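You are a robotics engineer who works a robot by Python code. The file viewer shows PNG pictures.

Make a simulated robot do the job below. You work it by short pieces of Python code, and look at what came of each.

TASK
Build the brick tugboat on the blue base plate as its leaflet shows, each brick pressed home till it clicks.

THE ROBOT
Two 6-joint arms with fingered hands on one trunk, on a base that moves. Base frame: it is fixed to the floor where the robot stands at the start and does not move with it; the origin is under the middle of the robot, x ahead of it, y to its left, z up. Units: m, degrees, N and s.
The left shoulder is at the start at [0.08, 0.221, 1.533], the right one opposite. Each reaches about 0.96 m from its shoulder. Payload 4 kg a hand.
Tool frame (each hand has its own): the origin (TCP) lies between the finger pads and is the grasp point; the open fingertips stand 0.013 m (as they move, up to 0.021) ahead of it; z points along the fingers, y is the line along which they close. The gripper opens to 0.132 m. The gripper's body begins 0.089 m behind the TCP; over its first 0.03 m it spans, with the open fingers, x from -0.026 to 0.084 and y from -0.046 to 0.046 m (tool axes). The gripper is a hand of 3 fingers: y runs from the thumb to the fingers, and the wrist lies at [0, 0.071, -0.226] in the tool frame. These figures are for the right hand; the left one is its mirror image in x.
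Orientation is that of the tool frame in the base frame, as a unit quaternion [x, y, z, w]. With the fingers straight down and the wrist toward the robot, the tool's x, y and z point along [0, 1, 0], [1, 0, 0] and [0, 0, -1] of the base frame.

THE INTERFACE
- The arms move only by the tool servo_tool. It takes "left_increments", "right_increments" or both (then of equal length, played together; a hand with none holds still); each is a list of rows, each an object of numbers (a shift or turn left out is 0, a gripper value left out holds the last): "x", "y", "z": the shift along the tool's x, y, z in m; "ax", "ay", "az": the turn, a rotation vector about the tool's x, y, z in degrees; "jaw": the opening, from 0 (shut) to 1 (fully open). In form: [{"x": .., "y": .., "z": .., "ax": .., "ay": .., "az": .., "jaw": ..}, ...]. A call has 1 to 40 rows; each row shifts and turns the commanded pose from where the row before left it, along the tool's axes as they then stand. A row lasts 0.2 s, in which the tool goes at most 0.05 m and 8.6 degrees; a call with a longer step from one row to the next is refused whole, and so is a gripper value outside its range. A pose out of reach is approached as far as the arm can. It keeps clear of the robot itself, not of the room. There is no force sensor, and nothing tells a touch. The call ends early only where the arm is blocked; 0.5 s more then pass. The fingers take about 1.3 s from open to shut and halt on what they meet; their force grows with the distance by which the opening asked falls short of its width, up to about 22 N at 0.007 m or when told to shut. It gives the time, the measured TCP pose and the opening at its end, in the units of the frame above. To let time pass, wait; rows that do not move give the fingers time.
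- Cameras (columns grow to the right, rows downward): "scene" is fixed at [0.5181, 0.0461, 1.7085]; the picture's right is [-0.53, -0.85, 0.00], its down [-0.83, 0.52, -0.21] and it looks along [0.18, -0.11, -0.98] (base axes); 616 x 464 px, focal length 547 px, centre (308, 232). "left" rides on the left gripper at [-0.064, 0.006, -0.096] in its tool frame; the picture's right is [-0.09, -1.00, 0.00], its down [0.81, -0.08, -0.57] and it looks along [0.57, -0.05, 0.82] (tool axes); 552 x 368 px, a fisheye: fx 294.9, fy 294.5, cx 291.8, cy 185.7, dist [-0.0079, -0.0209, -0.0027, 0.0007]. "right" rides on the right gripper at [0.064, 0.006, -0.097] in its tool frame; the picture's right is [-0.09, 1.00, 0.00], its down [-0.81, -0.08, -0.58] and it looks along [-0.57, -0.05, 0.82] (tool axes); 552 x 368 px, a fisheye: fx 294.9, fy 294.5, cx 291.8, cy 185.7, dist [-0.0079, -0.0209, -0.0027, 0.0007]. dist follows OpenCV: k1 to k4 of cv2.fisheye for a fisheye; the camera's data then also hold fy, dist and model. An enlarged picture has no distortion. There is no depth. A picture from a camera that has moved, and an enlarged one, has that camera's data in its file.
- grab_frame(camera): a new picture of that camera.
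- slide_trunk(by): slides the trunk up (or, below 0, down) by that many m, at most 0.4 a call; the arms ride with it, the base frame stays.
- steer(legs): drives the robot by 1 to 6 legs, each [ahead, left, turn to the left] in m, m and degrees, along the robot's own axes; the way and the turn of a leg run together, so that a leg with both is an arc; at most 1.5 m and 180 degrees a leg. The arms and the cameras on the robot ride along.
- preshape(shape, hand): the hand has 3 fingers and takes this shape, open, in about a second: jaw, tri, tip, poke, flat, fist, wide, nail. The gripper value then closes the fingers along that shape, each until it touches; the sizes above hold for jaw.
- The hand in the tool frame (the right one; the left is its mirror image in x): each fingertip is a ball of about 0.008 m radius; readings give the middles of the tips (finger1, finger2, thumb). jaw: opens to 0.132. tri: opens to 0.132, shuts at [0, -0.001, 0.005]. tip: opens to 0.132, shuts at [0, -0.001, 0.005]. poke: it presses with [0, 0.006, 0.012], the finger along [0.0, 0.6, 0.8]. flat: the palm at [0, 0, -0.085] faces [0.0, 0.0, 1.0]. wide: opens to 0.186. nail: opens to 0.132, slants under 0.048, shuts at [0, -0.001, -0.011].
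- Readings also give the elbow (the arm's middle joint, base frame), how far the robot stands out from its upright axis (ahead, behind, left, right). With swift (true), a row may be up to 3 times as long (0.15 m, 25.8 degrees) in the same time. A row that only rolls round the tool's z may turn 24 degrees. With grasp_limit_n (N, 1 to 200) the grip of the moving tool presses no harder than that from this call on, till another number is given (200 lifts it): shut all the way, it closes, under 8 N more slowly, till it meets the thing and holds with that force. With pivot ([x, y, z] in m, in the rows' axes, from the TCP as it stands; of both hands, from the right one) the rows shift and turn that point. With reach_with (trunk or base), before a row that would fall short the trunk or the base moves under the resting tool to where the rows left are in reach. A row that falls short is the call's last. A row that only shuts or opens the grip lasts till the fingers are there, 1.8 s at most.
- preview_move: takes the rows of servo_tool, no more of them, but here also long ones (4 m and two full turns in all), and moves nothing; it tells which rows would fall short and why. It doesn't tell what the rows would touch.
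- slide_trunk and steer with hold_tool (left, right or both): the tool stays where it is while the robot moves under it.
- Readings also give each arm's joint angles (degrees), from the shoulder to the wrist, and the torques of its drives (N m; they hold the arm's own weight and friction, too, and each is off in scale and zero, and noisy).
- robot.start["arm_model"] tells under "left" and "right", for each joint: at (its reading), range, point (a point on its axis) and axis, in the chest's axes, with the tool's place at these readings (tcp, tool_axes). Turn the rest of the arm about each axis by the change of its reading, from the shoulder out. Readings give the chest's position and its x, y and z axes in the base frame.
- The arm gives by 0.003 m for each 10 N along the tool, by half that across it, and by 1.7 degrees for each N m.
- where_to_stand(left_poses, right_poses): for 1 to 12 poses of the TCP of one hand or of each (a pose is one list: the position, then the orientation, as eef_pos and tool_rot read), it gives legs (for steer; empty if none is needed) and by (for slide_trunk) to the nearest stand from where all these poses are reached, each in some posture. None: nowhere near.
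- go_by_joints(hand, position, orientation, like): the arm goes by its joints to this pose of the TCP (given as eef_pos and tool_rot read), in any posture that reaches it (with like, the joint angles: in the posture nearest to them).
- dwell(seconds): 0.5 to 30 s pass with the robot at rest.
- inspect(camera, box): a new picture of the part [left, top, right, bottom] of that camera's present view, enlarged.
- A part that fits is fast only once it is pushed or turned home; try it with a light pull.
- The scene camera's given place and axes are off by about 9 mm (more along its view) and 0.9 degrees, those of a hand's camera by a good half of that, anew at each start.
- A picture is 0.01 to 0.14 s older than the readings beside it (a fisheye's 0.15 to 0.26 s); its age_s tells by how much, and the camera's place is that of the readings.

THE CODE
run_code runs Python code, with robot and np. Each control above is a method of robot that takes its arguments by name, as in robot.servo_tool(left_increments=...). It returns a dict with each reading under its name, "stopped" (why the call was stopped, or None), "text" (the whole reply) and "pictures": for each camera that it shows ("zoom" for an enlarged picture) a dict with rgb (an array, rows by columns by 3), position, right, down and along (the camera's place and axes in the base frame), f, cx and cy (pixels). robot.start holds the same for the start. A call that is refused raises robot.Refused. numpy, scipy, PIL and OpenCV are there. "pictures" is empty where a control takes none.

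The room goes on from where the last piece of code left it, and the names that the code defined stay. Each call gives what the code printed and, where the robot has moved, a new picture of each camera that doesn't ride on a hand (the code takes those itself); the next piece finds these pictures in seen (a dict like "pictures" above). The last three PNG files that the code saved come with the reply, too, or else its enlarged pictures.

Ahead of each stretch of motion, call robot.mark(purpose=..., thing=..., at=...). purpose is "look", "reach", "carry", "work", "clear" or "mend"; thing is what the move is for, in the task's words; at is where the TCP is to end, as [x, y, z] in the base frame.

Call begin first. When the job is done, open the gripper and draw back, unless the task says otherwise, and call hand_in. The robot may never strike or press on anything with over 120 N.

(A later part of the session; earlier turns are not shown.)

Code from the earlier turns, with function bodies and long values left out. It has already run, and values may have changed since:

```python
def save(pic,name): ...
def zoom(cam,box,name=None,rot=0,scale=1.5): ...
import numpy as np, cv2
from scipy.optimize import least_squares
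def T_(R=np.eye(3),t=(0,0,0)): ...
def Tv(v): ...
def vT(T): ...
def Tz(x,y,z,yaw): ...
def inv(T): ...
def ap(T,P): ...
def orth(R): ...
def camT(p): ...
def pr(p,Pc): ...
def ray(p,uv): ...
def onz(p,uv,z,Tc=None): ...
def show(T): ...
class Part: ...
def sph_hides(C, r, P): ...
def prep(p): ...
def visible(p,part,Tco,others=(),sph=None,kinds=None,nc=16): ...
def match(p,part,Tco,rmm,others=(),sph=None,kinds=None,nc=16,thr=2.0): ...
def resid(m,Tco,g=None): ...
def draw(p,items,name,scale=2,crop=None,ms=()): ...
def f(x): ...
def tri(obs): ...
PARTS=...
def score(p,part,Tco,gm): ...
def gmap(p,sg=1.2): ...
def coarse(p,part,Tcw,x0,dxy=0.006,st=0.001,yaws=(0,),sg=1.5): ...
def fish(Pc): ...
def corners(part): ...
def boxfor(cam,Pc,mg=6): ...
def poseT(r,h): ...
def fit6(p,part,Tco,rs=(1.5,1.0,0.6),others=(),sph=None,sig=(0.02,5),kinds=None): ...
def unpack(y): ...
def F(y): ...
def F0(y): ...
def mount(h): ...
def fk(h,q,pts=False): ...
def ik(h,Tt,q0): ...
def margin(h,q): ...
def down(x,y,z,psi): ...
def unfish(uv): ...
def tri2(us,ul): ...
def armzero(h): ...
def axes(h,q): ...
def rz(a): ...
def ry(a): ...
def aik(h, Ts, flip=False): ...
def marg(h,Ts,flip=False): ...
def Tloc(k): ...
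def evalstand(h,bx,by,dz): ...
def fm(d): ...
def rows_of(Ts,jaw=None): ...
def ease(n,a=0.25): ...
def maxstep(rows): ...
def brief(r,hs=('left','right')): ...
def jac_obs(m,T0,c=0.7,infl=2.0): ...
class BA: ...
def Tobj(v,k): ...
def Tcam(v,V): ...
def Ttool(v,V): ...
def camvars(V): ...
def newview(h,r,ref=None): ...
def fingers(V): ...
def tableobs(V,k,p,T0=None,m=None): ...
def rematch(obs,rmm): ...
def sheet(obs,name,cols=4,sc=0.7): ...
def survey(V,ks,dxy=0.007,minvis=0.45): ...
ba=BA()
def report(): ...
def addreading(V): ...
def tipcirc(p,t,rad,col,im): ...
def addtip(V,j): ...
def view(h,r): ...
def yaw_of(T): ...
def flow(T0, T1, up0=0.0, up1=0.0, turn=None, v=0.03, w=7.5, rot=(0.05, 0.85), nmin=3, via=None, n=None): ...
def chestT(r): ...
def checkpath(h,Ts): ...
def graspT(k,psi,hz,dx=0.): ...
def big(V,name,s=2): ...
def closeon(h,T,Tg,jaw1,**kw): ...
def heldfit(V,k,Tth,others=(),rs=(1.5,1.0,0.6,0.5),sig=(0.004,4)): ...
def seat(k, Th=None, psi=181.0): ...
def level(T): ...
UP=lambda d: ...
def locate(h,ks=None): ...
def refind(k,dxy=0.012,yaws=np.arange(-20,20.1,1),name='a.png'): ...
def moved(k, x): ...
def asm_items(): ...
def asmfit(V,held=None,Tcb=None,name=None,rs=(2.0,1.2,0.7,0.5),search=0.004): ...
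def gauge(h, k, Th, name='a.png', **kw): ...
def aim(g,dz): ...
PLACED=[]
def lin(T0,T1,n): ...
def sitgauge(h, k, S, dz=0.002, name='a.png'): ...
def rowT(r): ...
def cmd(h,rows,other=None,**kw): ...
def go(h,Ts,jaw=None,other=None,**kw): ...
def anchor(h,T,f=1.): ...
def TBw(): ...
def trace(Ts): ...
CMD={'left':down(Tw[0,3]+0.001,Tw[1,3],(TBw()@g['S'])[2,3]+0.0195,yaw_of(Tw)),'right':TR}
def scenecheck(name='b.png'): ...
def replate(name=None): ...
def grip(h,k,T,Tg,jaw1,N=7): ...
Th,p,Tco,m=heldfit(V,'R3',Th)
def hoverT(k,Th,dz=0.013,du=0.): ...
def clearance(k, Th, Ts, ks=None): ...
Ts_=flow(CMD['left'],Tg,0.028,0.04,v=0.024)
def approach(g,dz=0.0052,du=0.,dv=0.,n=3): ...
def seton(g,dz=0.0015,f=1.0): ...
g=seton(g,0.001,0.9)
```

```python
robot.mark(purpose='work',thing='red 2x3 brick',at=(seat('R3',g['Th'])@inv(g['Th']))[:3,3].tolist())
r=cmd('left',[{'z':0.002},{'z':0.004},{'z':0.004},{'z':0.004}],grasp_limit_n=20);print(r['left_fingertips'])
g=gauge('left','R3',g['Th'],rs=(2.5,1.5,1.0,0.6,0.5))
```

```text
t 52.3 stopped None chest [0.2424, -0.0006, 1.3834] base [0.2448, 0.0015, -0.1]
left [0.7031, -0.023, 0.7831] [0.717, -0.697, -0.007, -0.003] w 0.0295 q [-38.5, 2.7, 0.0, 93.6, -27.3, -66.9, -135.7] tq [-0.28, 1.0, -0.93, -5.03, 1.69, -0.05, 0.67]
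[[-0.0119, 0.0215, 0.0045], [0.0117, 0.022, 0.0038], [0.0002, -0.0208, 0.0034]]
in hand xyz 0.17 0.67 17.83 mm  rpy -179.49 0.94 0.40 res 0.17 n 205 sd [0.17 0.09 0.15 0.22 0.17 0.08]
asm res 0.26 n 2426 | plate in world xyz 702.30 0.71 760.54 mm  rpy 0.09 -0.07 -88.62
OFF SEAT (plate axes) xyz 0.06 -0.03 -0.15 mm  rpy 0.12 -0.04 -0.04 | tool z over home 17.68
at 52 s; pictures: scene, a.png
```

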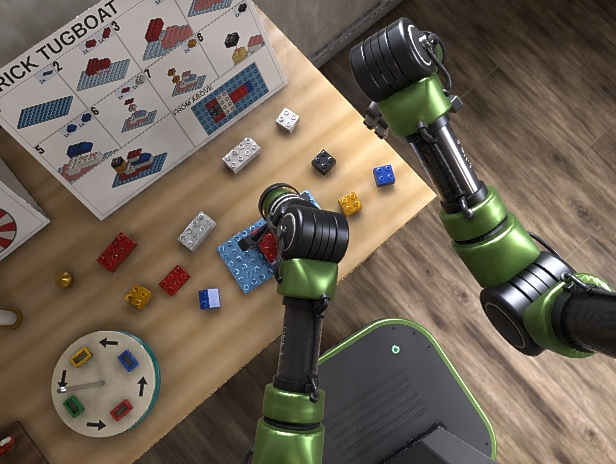

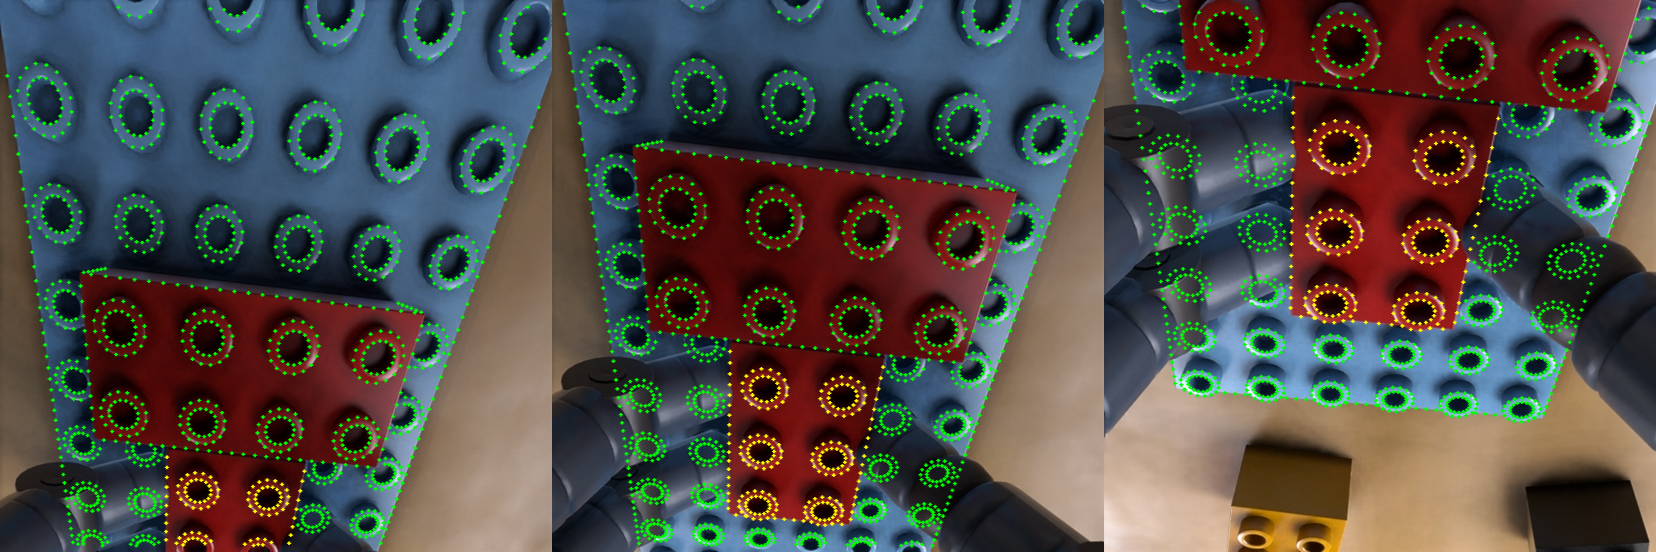

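```python
def letgo_rows(g,jaw):
    # take the load off, then open
    h=g['h'];over=(TBw()@g['Tt'])[2,3]-CMD[h][2,3];d=over+0.001
    print('unload %.1f mm'%(d*1000))
    return [{'z':-d*0.5},{'z':-d*0.5},{'z':-0.0003,'jaw':jaw},{'z':-0.0007}]
def after(h,rows):
    T=CMD[h].copy()
    for x in rows: T=T@rowT(x)
    return T
PLACED.append('R3')
pre=letgo_rows(g,0.36);T0=after('left',pre)
Tg=graspT('Rb',ba.v['Rb'][2],0.0198,-0.001)
Ts_=flow(T0,UP(0.001)@Tg,0.04,0.036,v=0.028,rot=(0.12,0.9));checkpath('left',Ts_);trace(Ts_)
n_=len(Ts_)-1;rows=pre+rows_of(Ts_,[None]*3+[0.62]*(n_-3))
print(robot.preview_move(left_increments=rows)['text'][:100])
```

```text
unload 11.1 mm
left rows 21 margin 6.8 at 17 q [-8.0, 22.0, -0.0, 73.0, -39.0, -108.0, -76.0]
[[0.703, -0.023, 0.786], [0.703, -0.023, 0.793], [0.703, -0.021, 0.806], [0.708, -0.011, 0.82], [0.716, 0.007, 0.826], [0.726, 0.026, 0.828], [0.734, 0.043, 0.829], [0.742, 0.06, 0.83], [0.749, 0.075, 0.83], [0.756, 0.09, 0.83], [0.763, 0.105, 0.83], [0.77, 0.12, 0.829], [0.777, 0.134, 0.828], [0.784, 0.149, 0.827], [0.792, 0.164, 0.826], [0.799, 0.181, 0.825], [0.808, 0.198, 0.822], [0.816, 0.216, 0.819], [0.824, 0.232, 0.813], [0.829, 0.244, 0.8], [0.83, 0.246, 0.788], [0.83, 0.246, 0.781]]
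every row is in reach
left fingertips at the last pose, as now bent (base frame): [[0.826, 0.22, 0.7
at 52 s; pictures: scene
```

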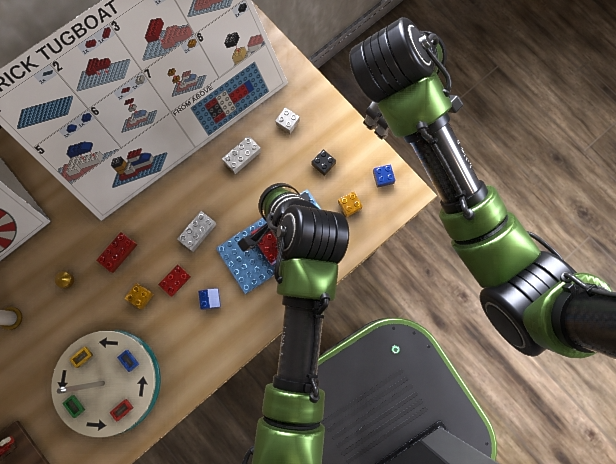

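```python
def leave(h,pre,Ts,jaws,thing_old,thing_new,Tg,other=None):
    robot.mark(purpose='clear',thing=thing_old,at=Ts[0][:3,3].tolist())
    cmd(h,pre)
    robot.mark(purpose='reach',thing=thing_new,at=Tg[:3,3].tolist())
    return go(h,Ts,jaws,other)
r=leave('left',pre,Ts_,[None]*3+[0.62]*(n_-3),'red 2x3 brick','second red 2x4 brick',Tg)
V,n,TL=locate('left');anchor('left',TL);print('off goal',show(inv(Tg)@TL));big(V,'a.png',1.5);print(r['left_fingertips'])
replate('b.png')
```

```text
t 54.0 stopped None chest [0.2452, -0.0018, 1.382] base [0.2448, 0.0014, -0.1]
left [0.7016, -0.0242, 0.7848] [0.718, -0.696, -0.01, -0.002] w 0.0473 q [-38.7, 2.4, 0.0, 94.3, -27.3, -67.6, -135.8] tq [-0.02, 10.08, -0.77, 5.13, 0.04, 0.17, 0.36]
t 58.7 stopped None chest [0.2454, -0.0007, 1.3817] base [0.2448, 0.0014, -0.1]
left [0.8306, 0.2438, 0.7781] [0.986, 0.169, 0.0, -0.001] w 0.0809 q [-4.6, 24.4, 0.0, 63.4, -37.2, -103.4, -69.7] tq [-0.24, 16.36, -0.88, 4.45, 0.01, -0.36, 0.37]
tool xyz 829.58 244.09 780.29 mm  rpy -179.99 0.14 19.43 psi -70.57 sd [0.05 0.02 0.07 0.08 0.08 0.06] ['Rb']
   lag (tool axes, mm/deg) [-1.29  1.31  0.58  0.01 -0.14  0.22]
off goal xyz -1.29 1.31 -0.42 mm  rpy 0.01 -0.14 0.22
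[[-0.0119, 0.0491, 0.0053], [0.0122, 0.0477, 0.0047], [0.0, -0.0504, 0.0041]]
plate was [ 7.0160e-01  1.3000e-03 -8.8702e+01] now [ 7.01300e-01  8.00000e-04 -8.87354e+01] res 0.18
at 59 s; pictures: scene, a.png, b.png
```

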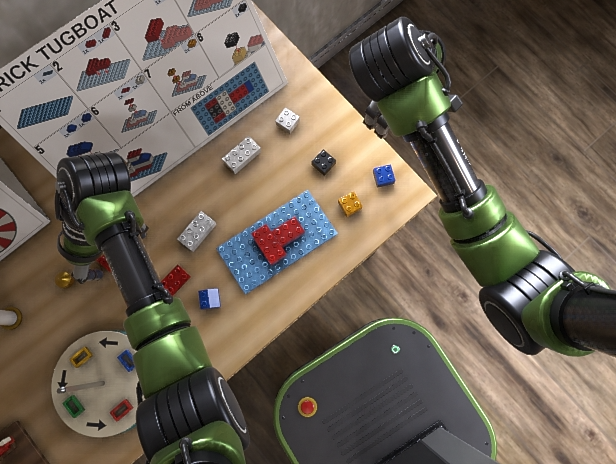

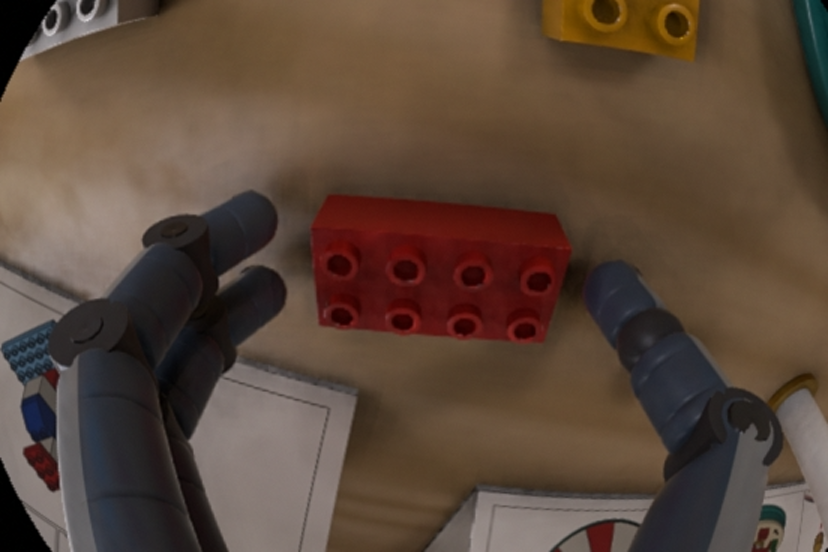

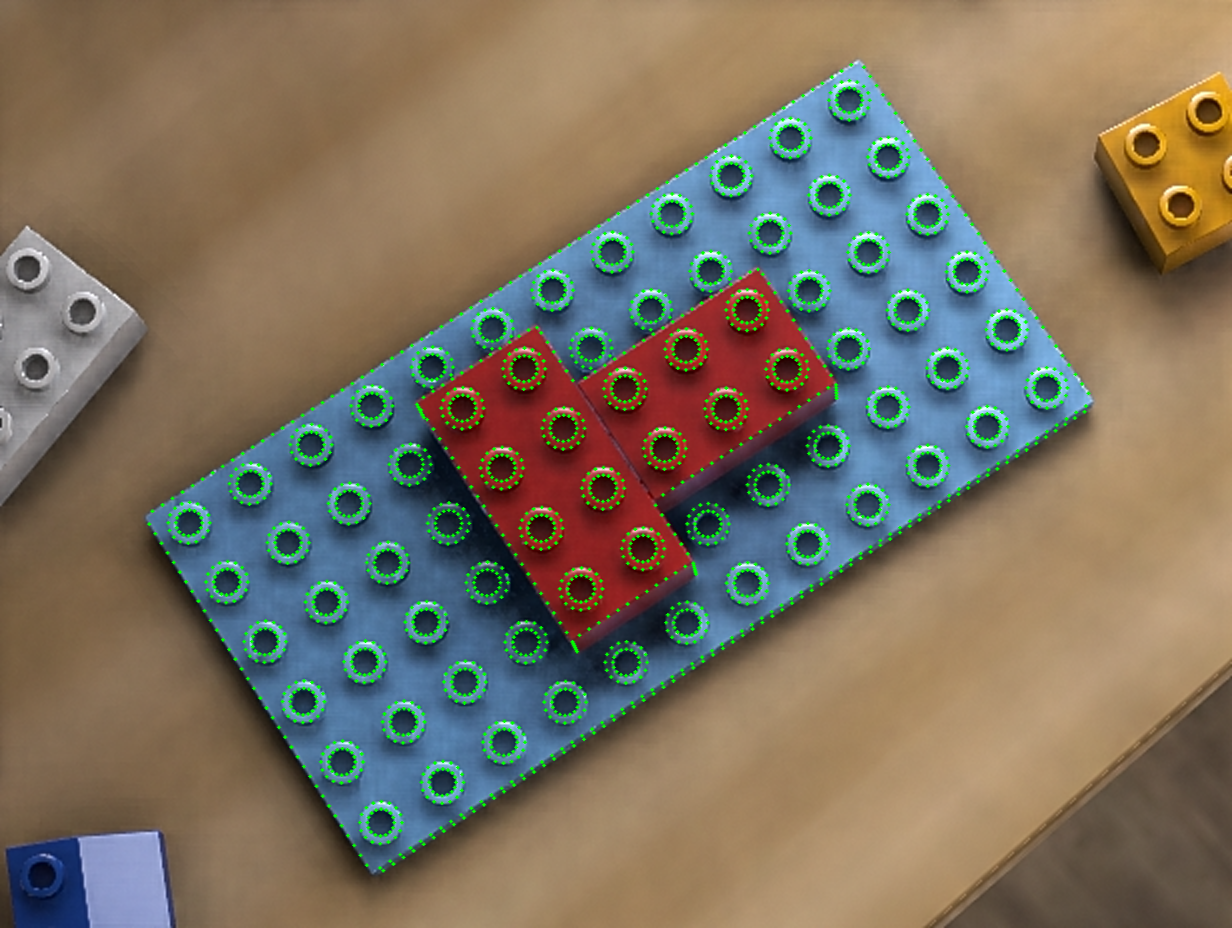

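```python
Tg=graspT('Rb',ba.v['Rb'][2],0.0198,-0.0005)
Th=grip('left','Rb',TL,Tg,0.55)
```

```text
t 60.5 stopped None chest [0.2453, -0.0007, 1.3817] base [0.2448, 0.0014, -0.1]
left [0.8313, 0.2447, 0.7769] [0.985, 0.174, -0.001, -0.001] w 0.0593 q [-4.3, 24.9, 0.0, 62.5, -37.0, -103.3, -69.3] tq [-0.3, 16.87, -0.98, 4.04, 0.03, -0.41, 0.42]
[[-0.012, 0.0382, 0.0056], [0.0121, 0.0387, 0.005], [0.0004, -0.0381, 0.0037]]
in hand xyz -0.34 0.18 17.72 mm  rpy -179.45 -0.16 90.21 res 0.23 n 331 sd [0.06 0.07 0.08 0.13 0.16 0.11]
at 61 s; pictures: scene, a.png
```

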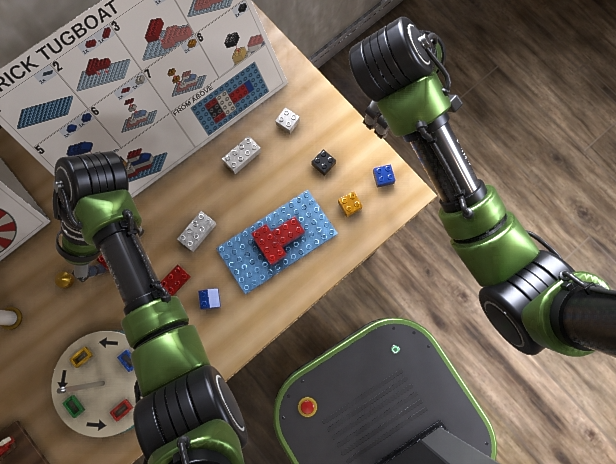

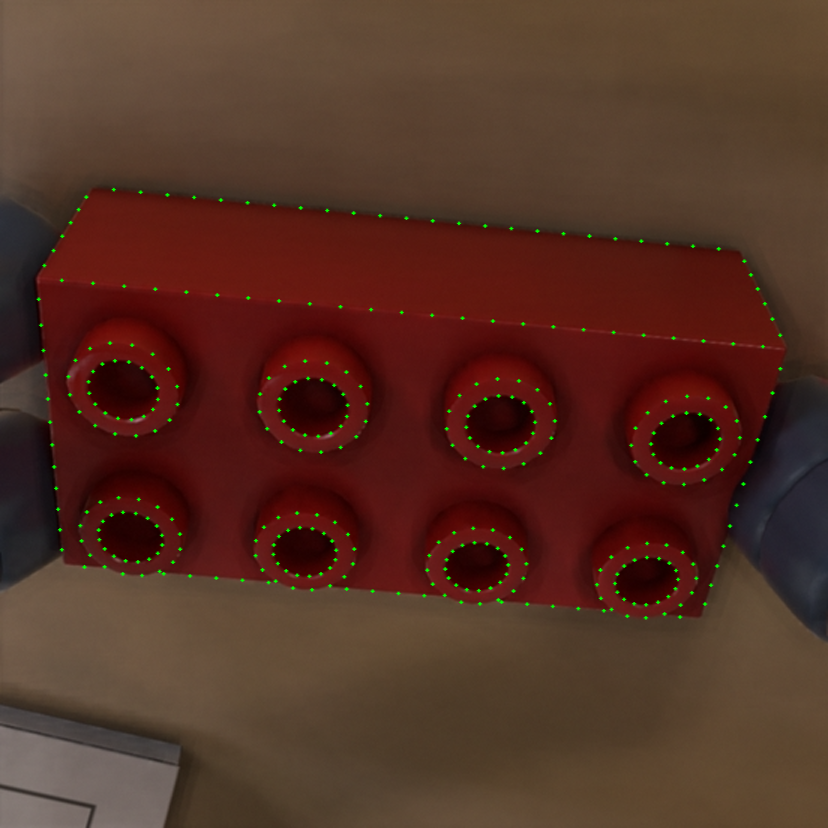

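```python
def carry(h,k,Th,dz,du,up0,up1,v=0.026,rot=(0.12,0.9),psi=181.,dry=False,via=None):
    Tg=T_(t=TBw()[:3,:3]@[du,0,dz])@seat(k,Th,psi)@inv(Th)
    Ts=flow(CMD[h],Tg,up0,up1,v=v,rot=rot,via=via);checkpath(h,Ts);clearance(k,Th,Ts[2:])
    return Ts
CMD['left']=Tobj(ba.v,'Rb')@UP(0.0004)@inv(Th)
Ts_=carry('left','Rb',Th,0.013,-0.004,0.045,0.036);trace(Ts_)
```

```text
left rows 20 margin 6.7 at 4 q [-6.0, 22.0, -0.0, 74.0, -39.0, -108.0, -78.0]
least gap 4.6 mm to Ra at row 17
[[0.832, 0.246, 0.778], [0.832, 0.246, 0.785], [0.831, 0.246, 0.797], [0.828, 0.24, 0.814], [0.819, 0.228, 0.823], [0.81, 0.214, 0.829], [0.8, 0.2, 0.831], [0.792, 0.187, 0.833], [0.784, 0.175, 0.835], [0.776, 0.164, 0.836], [0.768, 0.152, 0.837], [0.76, 0.14, 0.837], [0.752, 0.129, 0.837], [0.744, 0.117, 0.837], [0.735, 0.104, 0.837], [0.726, 0.09, 0.836], [0.716, 0.076, 0.833], [0.707, 0.062, 0.828], [0.701, 0.054, 0.816], [0.7, 0.052, 0.804], [0.7, 0.052, 0.797]]
at 61 s; pictures: none, as the robot has not moved
```

```python
def docarry(h,k,Th,Ts,thing,other=None):
    robot.mark(purpose='carry',thing=thing,at=(seat(k,Th,yaw_of(Ts[-1]))@inv(Th))[:3,3].tolist())
    r=go(h,Ts,None,other)
    if r[h+'_gripper_width']<0.02: print('EMPTY');return None
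    g=gauge(h,k,Th);anchor(h,TBw()@g['Tt']);return g
g=docarry('left','Rb',Th,Ts_,'second red 2x4 brick')
```

```text
t 64.9 stopped None chest [0.2459, -0.0008, 1.3833] base [0.2448, 0.0014, -0.1]
left [0.7002, 0.0533, 0.7937] [0.715, -0.699, -0.004, -0.007] w 0.0588 q [-29.4, -5.0, 0.0, 103.7, -22.3, -64.6, -145.9] tq [0.21, 7.38, -1.0, 5.01, 0.13, 0.29, 0.38]
in hand xyz -0.28 -0.04 17.60 mm  rpy -179.23 -0.06 90.21 res 0.23 n 334 sd [0.06 0.07 0.07 0.12 0.16 0.11]
asm res 0.27 n 3701 | plate in world xyz 699.65 0.51 758.26 mm  rpy 0.06 0.01 -88.70
OFF SEAT (plate axes) xyz -5.43 -0.15 11.98 mm  rpy 0.26 0.20 -0.13 | tool z over home 29.58
   lag (tool axes, mm/deg) [-1.35  0.48  1.16  0.36 -0.42  0.12]
at 65 s; pictures: scene, a.png
```

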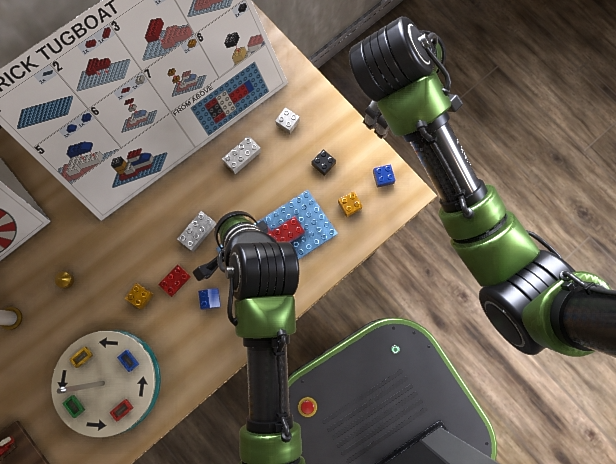

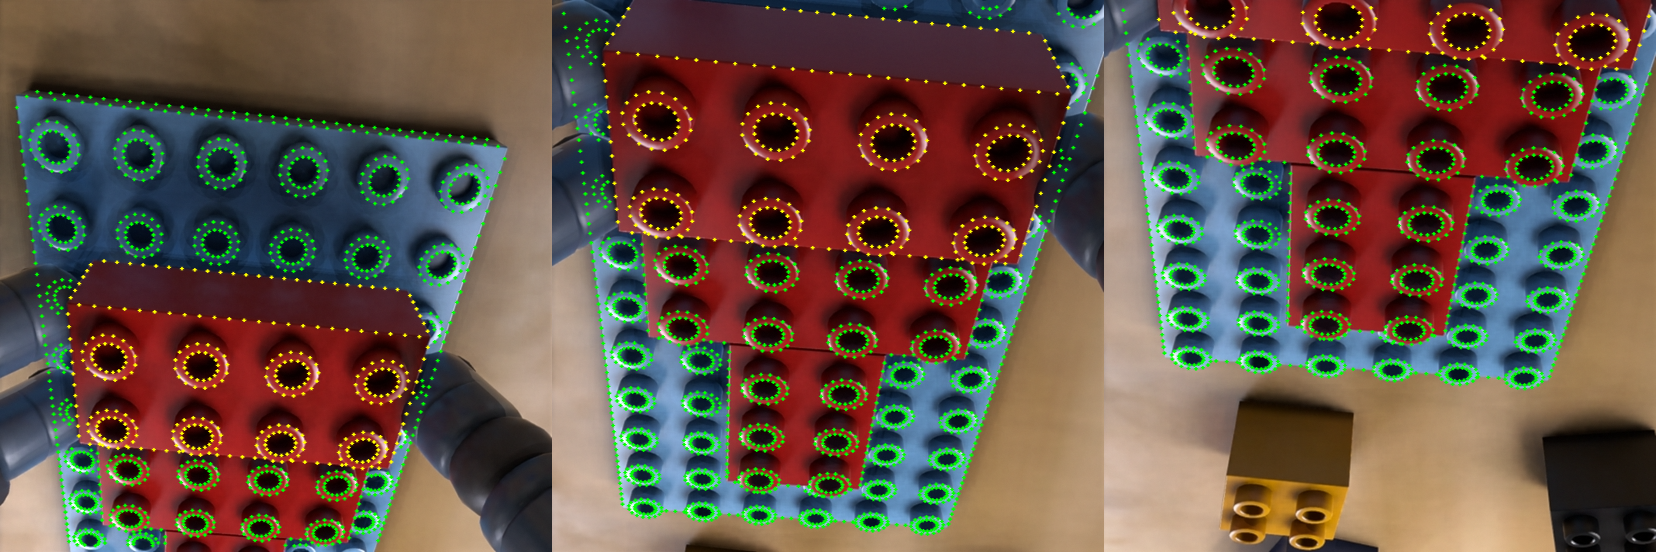

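```python
g=approach(g,0.0058,0.0)
```

```text
t 66.0 stopped None chest [0.2458, -0.0009, 1.3833] base [0.2448, 0.0014, -0.1]
left [0.7007, 0.0471, 0.7886] [0.715, -0.699, -0.004, -0.007] w 0.0588 q [-30.1, -4.6, 0.0, 102.4, -22.9, -64.0, -144.8] tq [0.35, 8.15, -0.89, 4.94, 0.24, 0.31, 0.36]
in hand xyz -0.32 -0.05 17.57 mm  rpy -179.26 -0.09 90.18 res 0.20 n 333 sd [0.06 0.07 0.07 0.12 0.16 0.11]
asm res 0.28 n 3631 | plate in world xyz 701.46 -0.49 759.98 mm  rpy 0.02 -0.03 -88.82
OFF SEAT (plate axes) xyz -0.70 -0.27 4.61 mm  rpy 0.35 0.20 -0.01 | tool z over home 22.17
   lag (tool axes, mm/deg) [-0.59  0.38  1.23  0.33 -0.17  0.04]
at 66 s; pictures: scene, a.png
```

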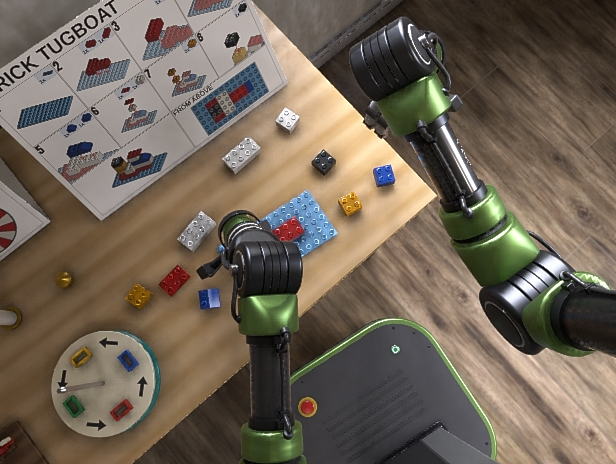

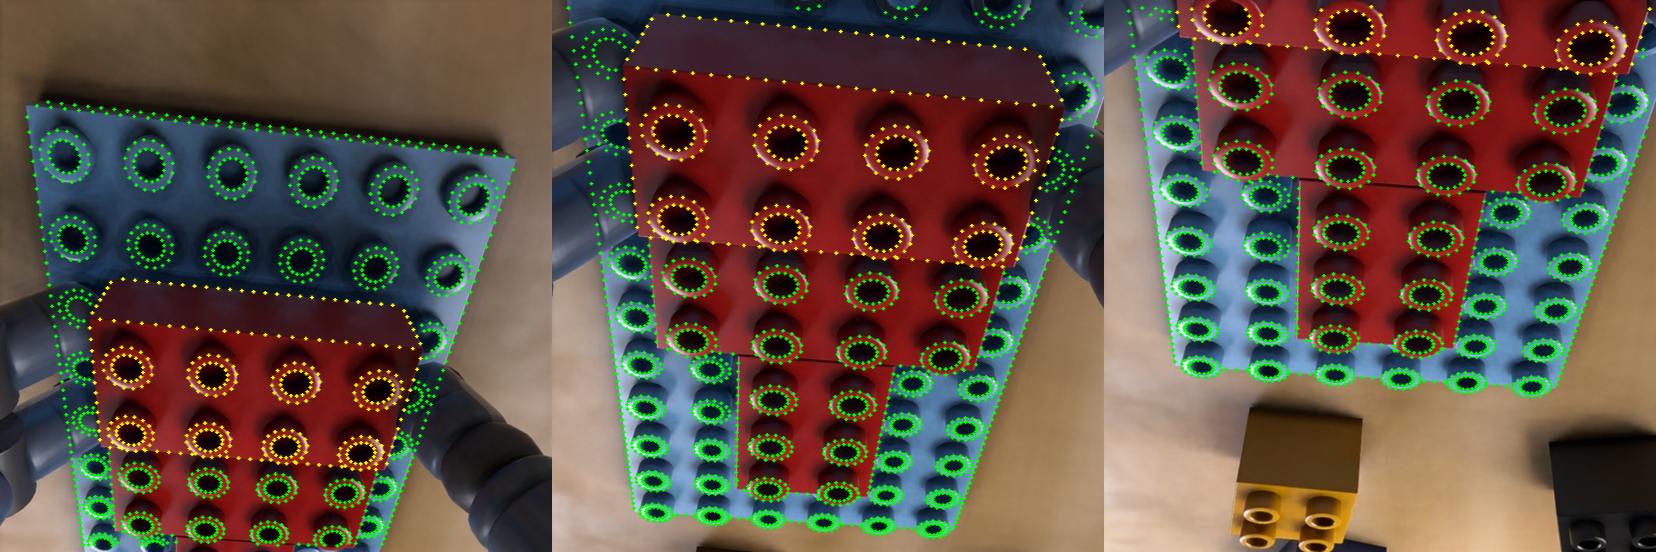

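```python
robot.mark(purpose='work',thing='second red 2x4 brick',at=(seat('Rb',g['Th'])@inv(g['Th']))[:3,3].tolist())
g=seton(g,-0.001,0.9)
```

```text
t 67.0 stopped None chest [0.244, 0.0005, 1.3825] base [0.2448, 0.0015, -0.1]
left [0.6996, 0.0468, 0.785] [0.716, -0.699, -0.003, -0.003] w 0.0591 q [-30.0, -4.4, 0.0, 101.8, -22.4, -63.7, -144.8] tq [0.0, 5.43, -0.77, 2.23, 0.8, 0.36, 0.48]
in hand xyz -0.80 0.16 16.54 mm  rpy 179.79 0.02 90.13 res 0.20 n 332 sd [0.06 0.07 0.07 0.12 0.15 0.11]
asm res 0.30 n 3628 | plate in world xyz 698.80 -0.86 759.90 mm  rpy -0.03 0.01 -88.72
OFF SEAT (plate axes) xyz -0.01 -0.02 3.16 mm  rpy 0.02 0.74 0.02 | tool z over home 19.69
at 67 s; pictures: scene, a.png
```

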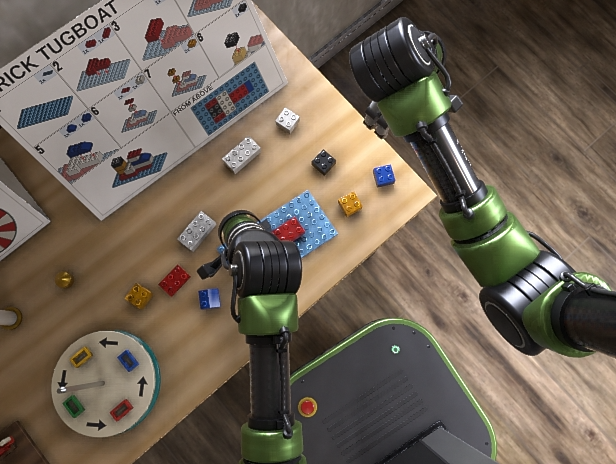

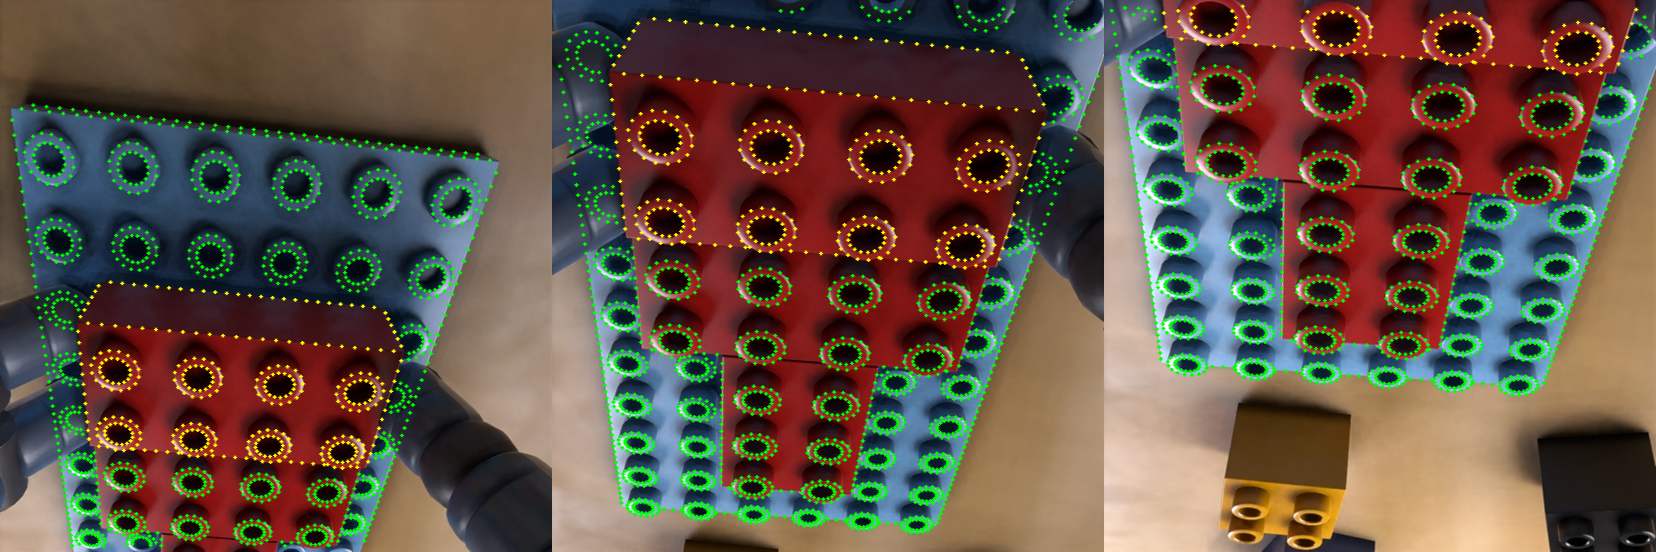

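```python
def toppress(g,jaw,H=0.0192,deep=0.0,dx=0.):
    h=g['h'];Tc=inv(TBw())@CMD[h];z=Tc[2,3]-g['S'][2,3];za=g['Tt'][2,3]-g['S'][2,3]
    top=H+0.0235;un=za-z+0.0007;rise=top-z-un
    Th=g['Th'];x=float(Th[0,3])+dx;y=float(Th[1,3])-0.0008
    rows=[{'z':-un},{'z':-0.0005,'jaw':jaw},{'z':-0.0005},{'z':-(rise-.001)*.4},{'z':-(rise-.001)*.45},{'z':-(rise-.001)*.15,'x':x,'y':y},{'jaw':0.0}]
    d=top-(H-0.0005-deep)
    rows+=[{'z':d*f} for f in(.22,.22,.2,.2,.16)]
    r=cmd(h,rows,grasp_limit_n=200);print(r[h+'_fingertips'])
    return sitgauge(h,g['k'],g['S'],0.0005)
g=toppress(g,0.56,deep=0.001)
```

```text
t 74.0 stopped None chest [0.2406, -0.0002, 1.3825] base [0.2447, 0.0015, -0.1]
left [0.7014, 0.046, 0.799] [0.714, -0.7, 0.0, -0.003] w 0.0 q [-29.7, -4.1, 0.0, 103.3, -21.8, -65.0, -145.8] tq [-0.46, 0.18, -0.9, -7.22, 1.88, 0.65, 1.0]
[[-0.0125, 0.0011, 0.0015], [0.0115, -0.0007, 0.0022], [0.0001, -0.0008, -0.0002]]
asm res 0.29 n 1900 | plate in world xyz 700.11 -0.49 760.27 mm  rpy -0.05 0.08 -88.79
Rb SITS xyz -0.03 0.01 0.40 mm  rpy 0.00 1.33 -0.01 res 0.35 n 141 | tool over seat (mm) [ 0.8   0.55 31.5 ]
at 74 s; pictures: scene, a.png
```

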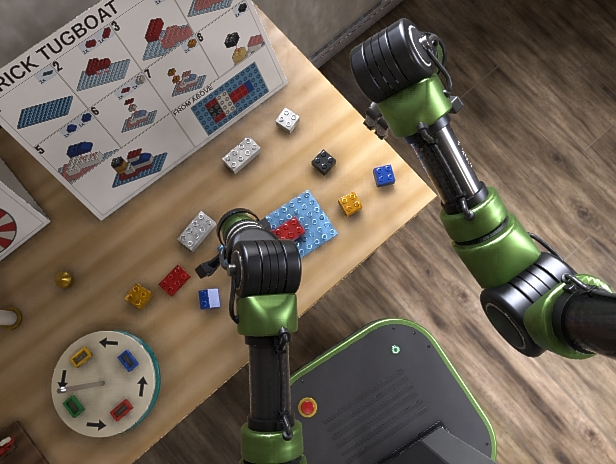

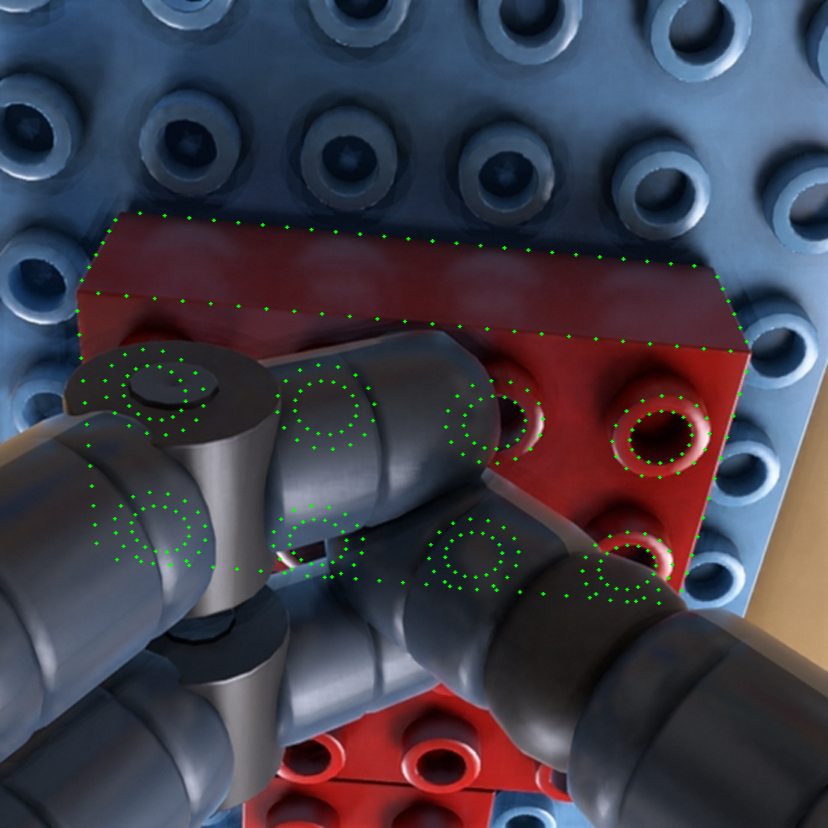

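```python
r=cmd('left',[{'x':-0.001,'z':0.003},{'x':-0.0005,'z':0.002}]);print(r['left_fingertips'])
g=sitgauge('left','Rb',g['S'],0.0002)
```

```text
t 74.9 stopped None chest [0.2392, -0.0005, 1.3838] base [0.2448, 0.0014, -0.1]
left [0.7011, 0.0464, 0.7985] [0.714, -0.7, 0.003, -0.003] w 0.0 q [-29.4, -4.3, 0.0, 103.2, -21.5, -64.4, -146.0] tq [-0.06, -3.38, -0.95, -10.94, 1.64, 0.12, 0.81]
[[-0.0125, 0.0011, 0.0015], [0.0119, -0.0004, 0.0019], [0.0001, -0.0008, -0.0002]]
asm res 0.29 n 1845 | plate in world xyz 699.87 -1.24 761.62 mm  rpy 0.06 -0.09 -88.88
Rb SITS xyz 0.01 -0.02 0.01 mm  rpy 0.04 -0.09 0.00 res 0.32 n 136 | tool over seat (mm) [ 0.27  0.42 30.97]
at 75 s; pictures: scene, a.png
```

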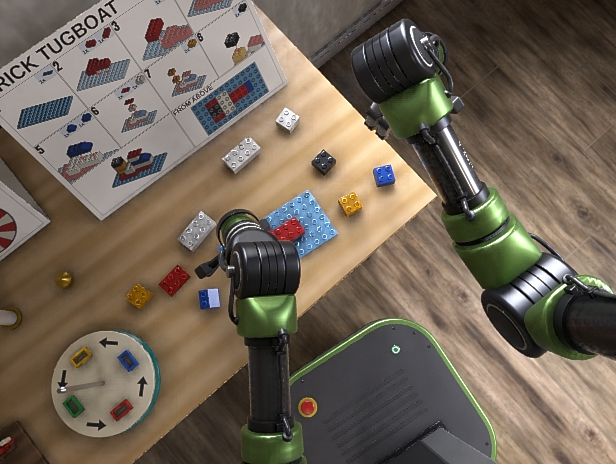

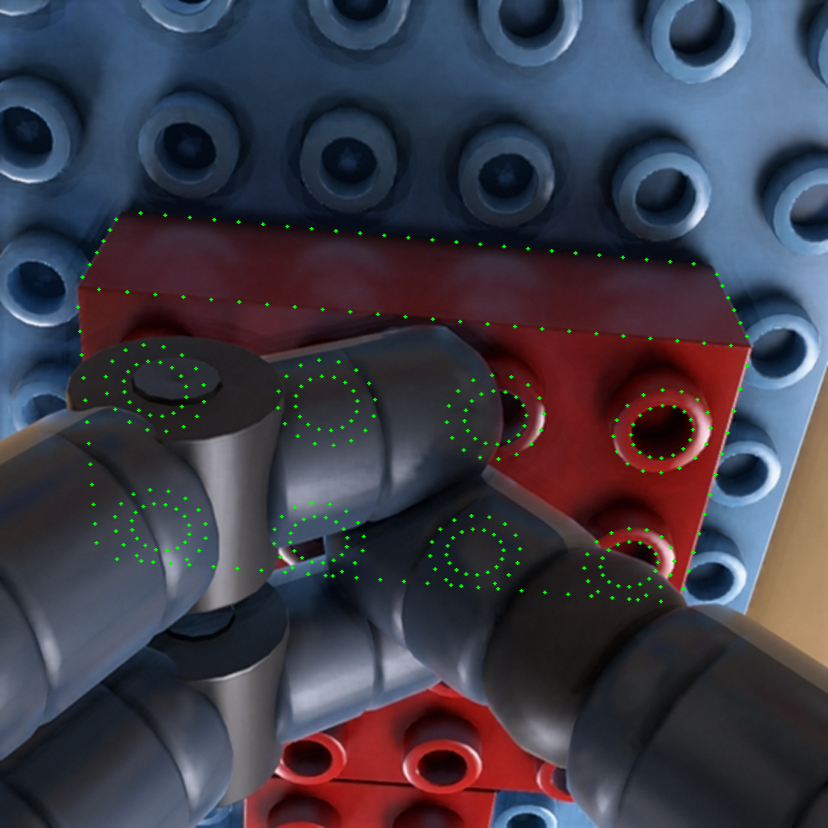

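```python
PLACED.append('Rb')
Tg=graspT('Wb',ba.v['Wb'][2]-90,0.0180,-0.008)
pre=[{'z':-0.009},{'z':-0.011}];T0=after('left',pre);print(show(T0))
Ts_=flow(T0,UP(0.001)@Tg,0.022,0.036,v=0.022,rot=(0.1,0.8));checkpath('left',Ts_);trace(Ts_)
n_=len(Ts_)-1
robot.mark(purpose='reach',thing='white 2x4 brick',at=Tg[:3,3].tolist())
r=cmd('left',pre+rows_of(Ts_,[None]+[0.38]*(n_-1)))
V,n,TL=locate('left');anchor('left',TL);print('off goal',show(inv(Tg)@TL));big(V,'a.png',1.5);print(r['left_fingertips'])
```

```text
xyz 700.76 50.43 799.20 mm  rpy 179.91 0.74 -88.56
left rows 9 margin 23.5 at 2 q [-28.0, -2.0, -0.0, 105.0, -21.0, -68.0, -148.0]
[[0.701, 0.05, 0.799], [0.701, 0.051, 0.807], [0.708, 0.056, 0.82], [0.725, 0.069, 0.824], [0.741, 0.082, 0.824], [0.756, 0.094, 0.823], [0.772, 0.107, 0.819], [0.785, 0.116, 0.805], [0.787, 0.118, 0.787], [0.787, 0.118, 0.779]]
t 77.6 stopped None chest [0.2449, 0.0003, 1.3825] base [0.2448, 0.0015, -0.1]
left [0.7892, 0.1173, 0.7778] [0.818, -0.575, 0.0, 0.004] w 0.0505 q [-17.5, 5.5, 0.0, 89.6, -25.4, -63.8, -137.5] tq [0.35, 10.76, -0.95, 5.1, 0.12, 0.24, 0.42]
tool xyz 788.18 116.62 779.20 mm  rpy 179.50 -0.25 -70.11 psi -160.11 sd [0.05 0.02 0.07 0.06 0.02 0.01] ['Wa', 'Wb']
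   lag (tool axes, mm/deg) [ 1.76 -1.08 -0.13 -0.5   0.25 -0.18]
off goal xyz 1.76 -1.08 -1.13 mm  rpy -0.50 0.25 -0.19
[[-0.012, 0.0332, 0.0055], [0.0129, 0.0335, 0.0047], [0.0004, -0.0343, 0.0051]]
at 78 s; pictures: scene, a.png
```

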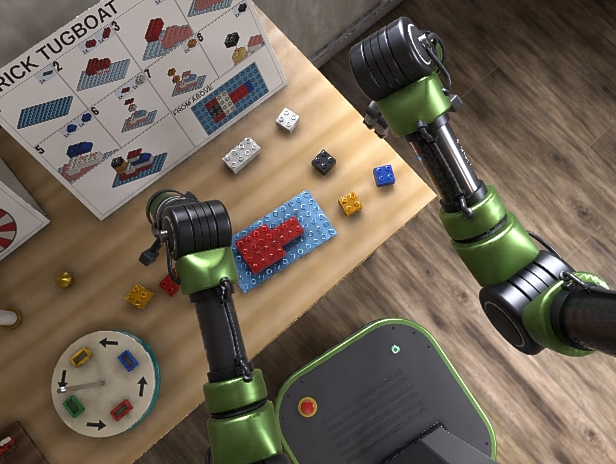

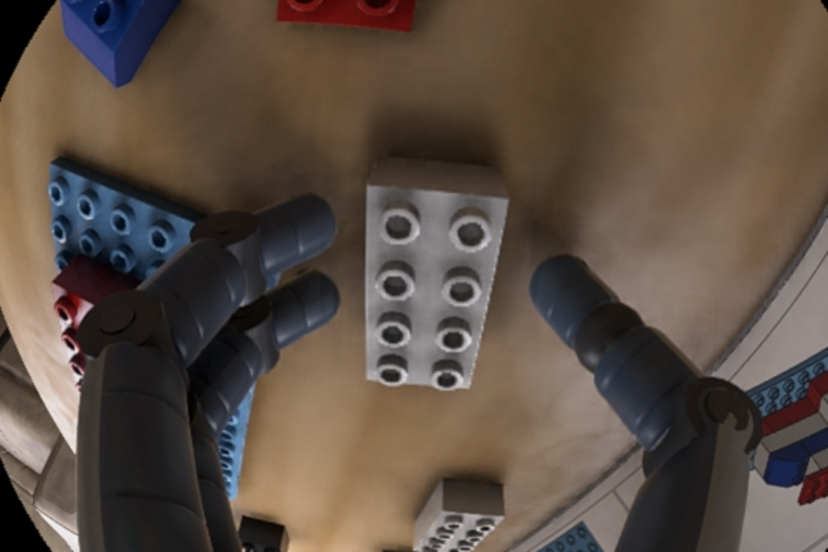

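```python
Th=grip('left','Wb',TL,UP(0.0004)@Tg,0.31)
replate()
def regrip_anchor(h,k,Th):
    T=Tobj(ba.v,k)@UP(0.0004)@inv(Th);Tl=down(*T[:3,3],yaw_of(T));d=vT(inv(CMD[h])@Tl);CMD[h]=CMD[h]@Tv(d*[.5,.5,.5,.2,.2,.3])
regrip_anchor('left','Wb',Th)
Ts_=carry('left','Wb',Th,0.014,0.0,0.05,0.02,v=0.022,rot=(0.2,0.85));trace(Ts_)
```

```text
t 79.0 stopped None chest [0.2449, 0.0003, 1.3825] base [0.2448, 0.0014, -0.1]
left [0.7862, 0.1167, 0.7783] [0.818, -0.575, 0.001, -0.004] w 0.0303 q [-17.8, 4.8, 0.0, 90.1, -26.4, -63.4, -137.0] tq [-0.17, 11.15, -0.91, 4.91, 0.12, 0.23, 0.39]
[[-0.0118, 0.0227, 0.0051], [0.0108, 0.0226, 0.0051], [-0.0001, -0.0236, 0.0041]]
in hand xyz 8.52 -0.54 16.88 mm  rpy 179.62 0.20 0.37 res 0.26 n 317 sd [0.09 0.06 0.09 0.17 0.09 0.06]
plate was [ 7.01300e-01  8.00000e-04 -8.87354e+01] now [ 7.02700e-01  1.20000e-03 -8.90327e+01] res 0.18
left rows 13 margin 28.3 at 9 q [-32.0, 3.0, -0.0, 103.0, -24.0, -73.0, -144.0]
least gap 10.0 mm to R3 at row 10
[[0.786, 0.118, 0.778], [0.786, 0.118, 0.784], [0.786, 0.118, 0.796], [0.784, 0.114, 0.815], [0.776, 0.102, 0.829], [0.766, 0.085, 0.835], [0.756, 0.068, 0.838], [0.746, 0.051, 0.839], [0.736, 0.034, 0.84], [0.726, 0.016, 0.839], [0.715, -0.001, 0.838], [0.706, -0.017, 0.833], [0.702, -0.022, 0.822], [0.702, -0.022, 0.817]]
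at 79 s; pictures: scene, a.png
```

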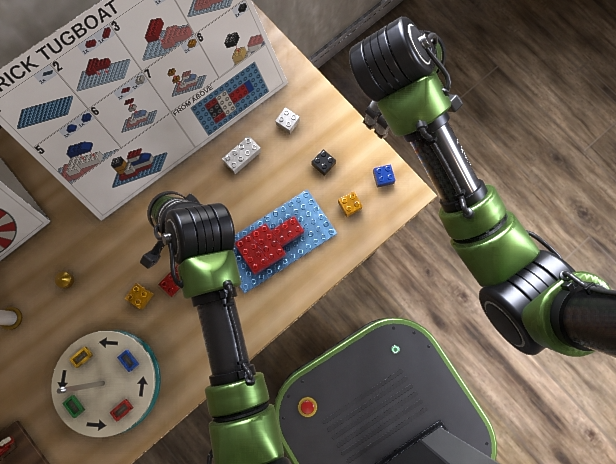

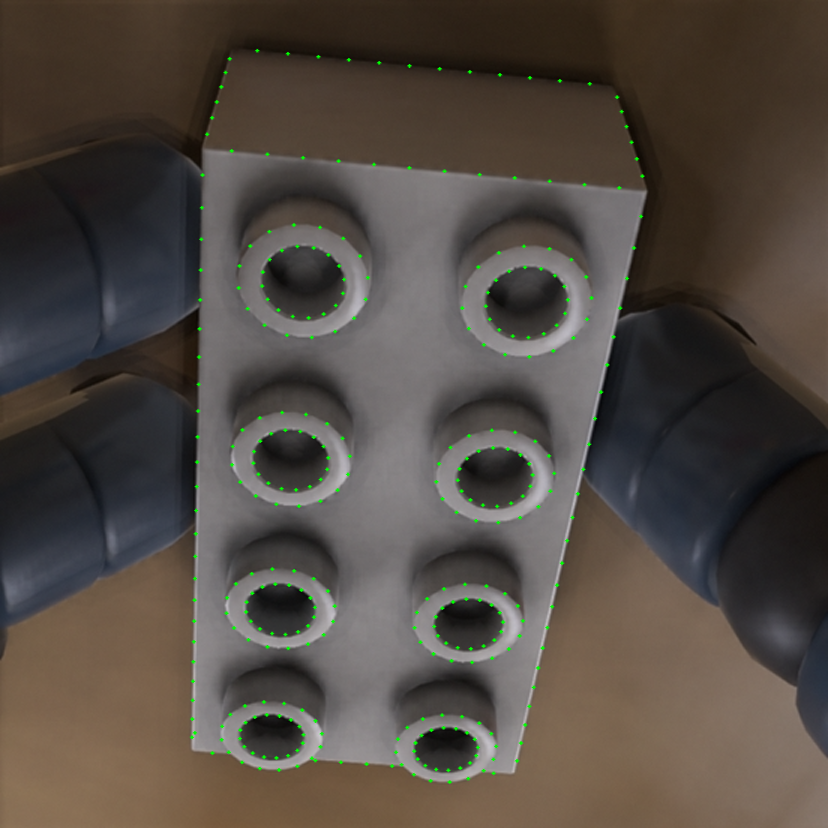

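```python
g=docarry('left','Wb',Th,Ts_,'white 2x4 brick')
def audit(h,Tcb,V,held=None,ks=None):
    sph=fingers(V) if h!='scene' else None
    for k in ks or PLACED:
        S=Tloc(k);b=boxfor(h,ap(Tcb@S,corners(PARTS[k])),8)
        if b is None: continue
        p=zoom(h,b);oth=[(PARTS[q],Tcb@Tloc(q)) for q in PLACED if q!=k]+([(PARTS[held[0]],held[1])] if held else [])
        T0=Tcb@S;T=T0;ok=True
        for rmm in(1.2,0.8,0.5):
            m=match(p,PARTS[k],T,rmm,oth,sph)
            if m is None or len(m['idx'])<25: ok=False;break
            s=least_squares(lambda y:np.r_[resid(m,T0@Tv(y))*m['w'],y/[3e-5,3e-5,.003,.02,.02,.0005]],vT(inv(T0)@T),loss='cauchy',f_scale=0.6,x_scale=[.001]*3+[.02]*3);T=T0@Tv(s.x)
        if not ok: print(k,'hidden');continue
        st_=np.c_[PARTS[k].studs(),np.zeros(len(PARTS[k].studs()))];a,b_,_=PARTS[k].dims();cn=np.array([(x,y,0) for x in(-a+.008,a-.008) for y in(-b_+.008,b_-.008)])
        print(k,'corner studs over home (mm)',((ap(inv(Tcb)@T,cn)-ap(S,cn))[:,2]*1000).round(2),'n',len(m['idx']),'res %.2f'%np.median(abs(resid(m,T))))
audit('left',g['Tcb'],g['V'],('Wb',g['Tco']))
```

```text
t 82.0 stopped None chest [0.2447, 0.0, 1.3825] base [0.2448, 0.0014, -0.1]
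left [0.7007, -0.0229, 0.8174] [0.715, -0.699, 0.002, -0.005] w 0.0295 q [-38.9, 1.3, 0.0, 100.6, -26.8, -70.8, -138.0] tq [0.09, 9.98, -0.87, 4.91, 0.22, 0.25, 0.37]
in hand xyz 8.59 -0.20 15.94 mm  rpy -179.45 0.58 0.42 res 0.22 n 314 sd [0.09 0.06 0.08 0.16 0.09 0.06]
asm res 0.24 n 2361 | plate in world xyz 703.21 -0.81 756.35 mm  rpy -0.12 -0.04 -89.03
OFF SEAT (plate axes) xyz -1.43 -3.08 16.89 mm  rpy 1.24 -0.18 -0.11 | tool z over home 32.89
   lag (tool axes, mm/deg) [-1.47  2.79 -2.    0.3  -0.21  0.07]
Ra corner studs over home (mm) [-0.05 -0.06 -0.03 -0.03] n 304 res 0.24
R3 hidden
Rb corner studs over home (mm) [ 0.14  0.24 -0.1   0.  ] n 327 res 0.30
at 82 s; pictures: scene, a.png
```

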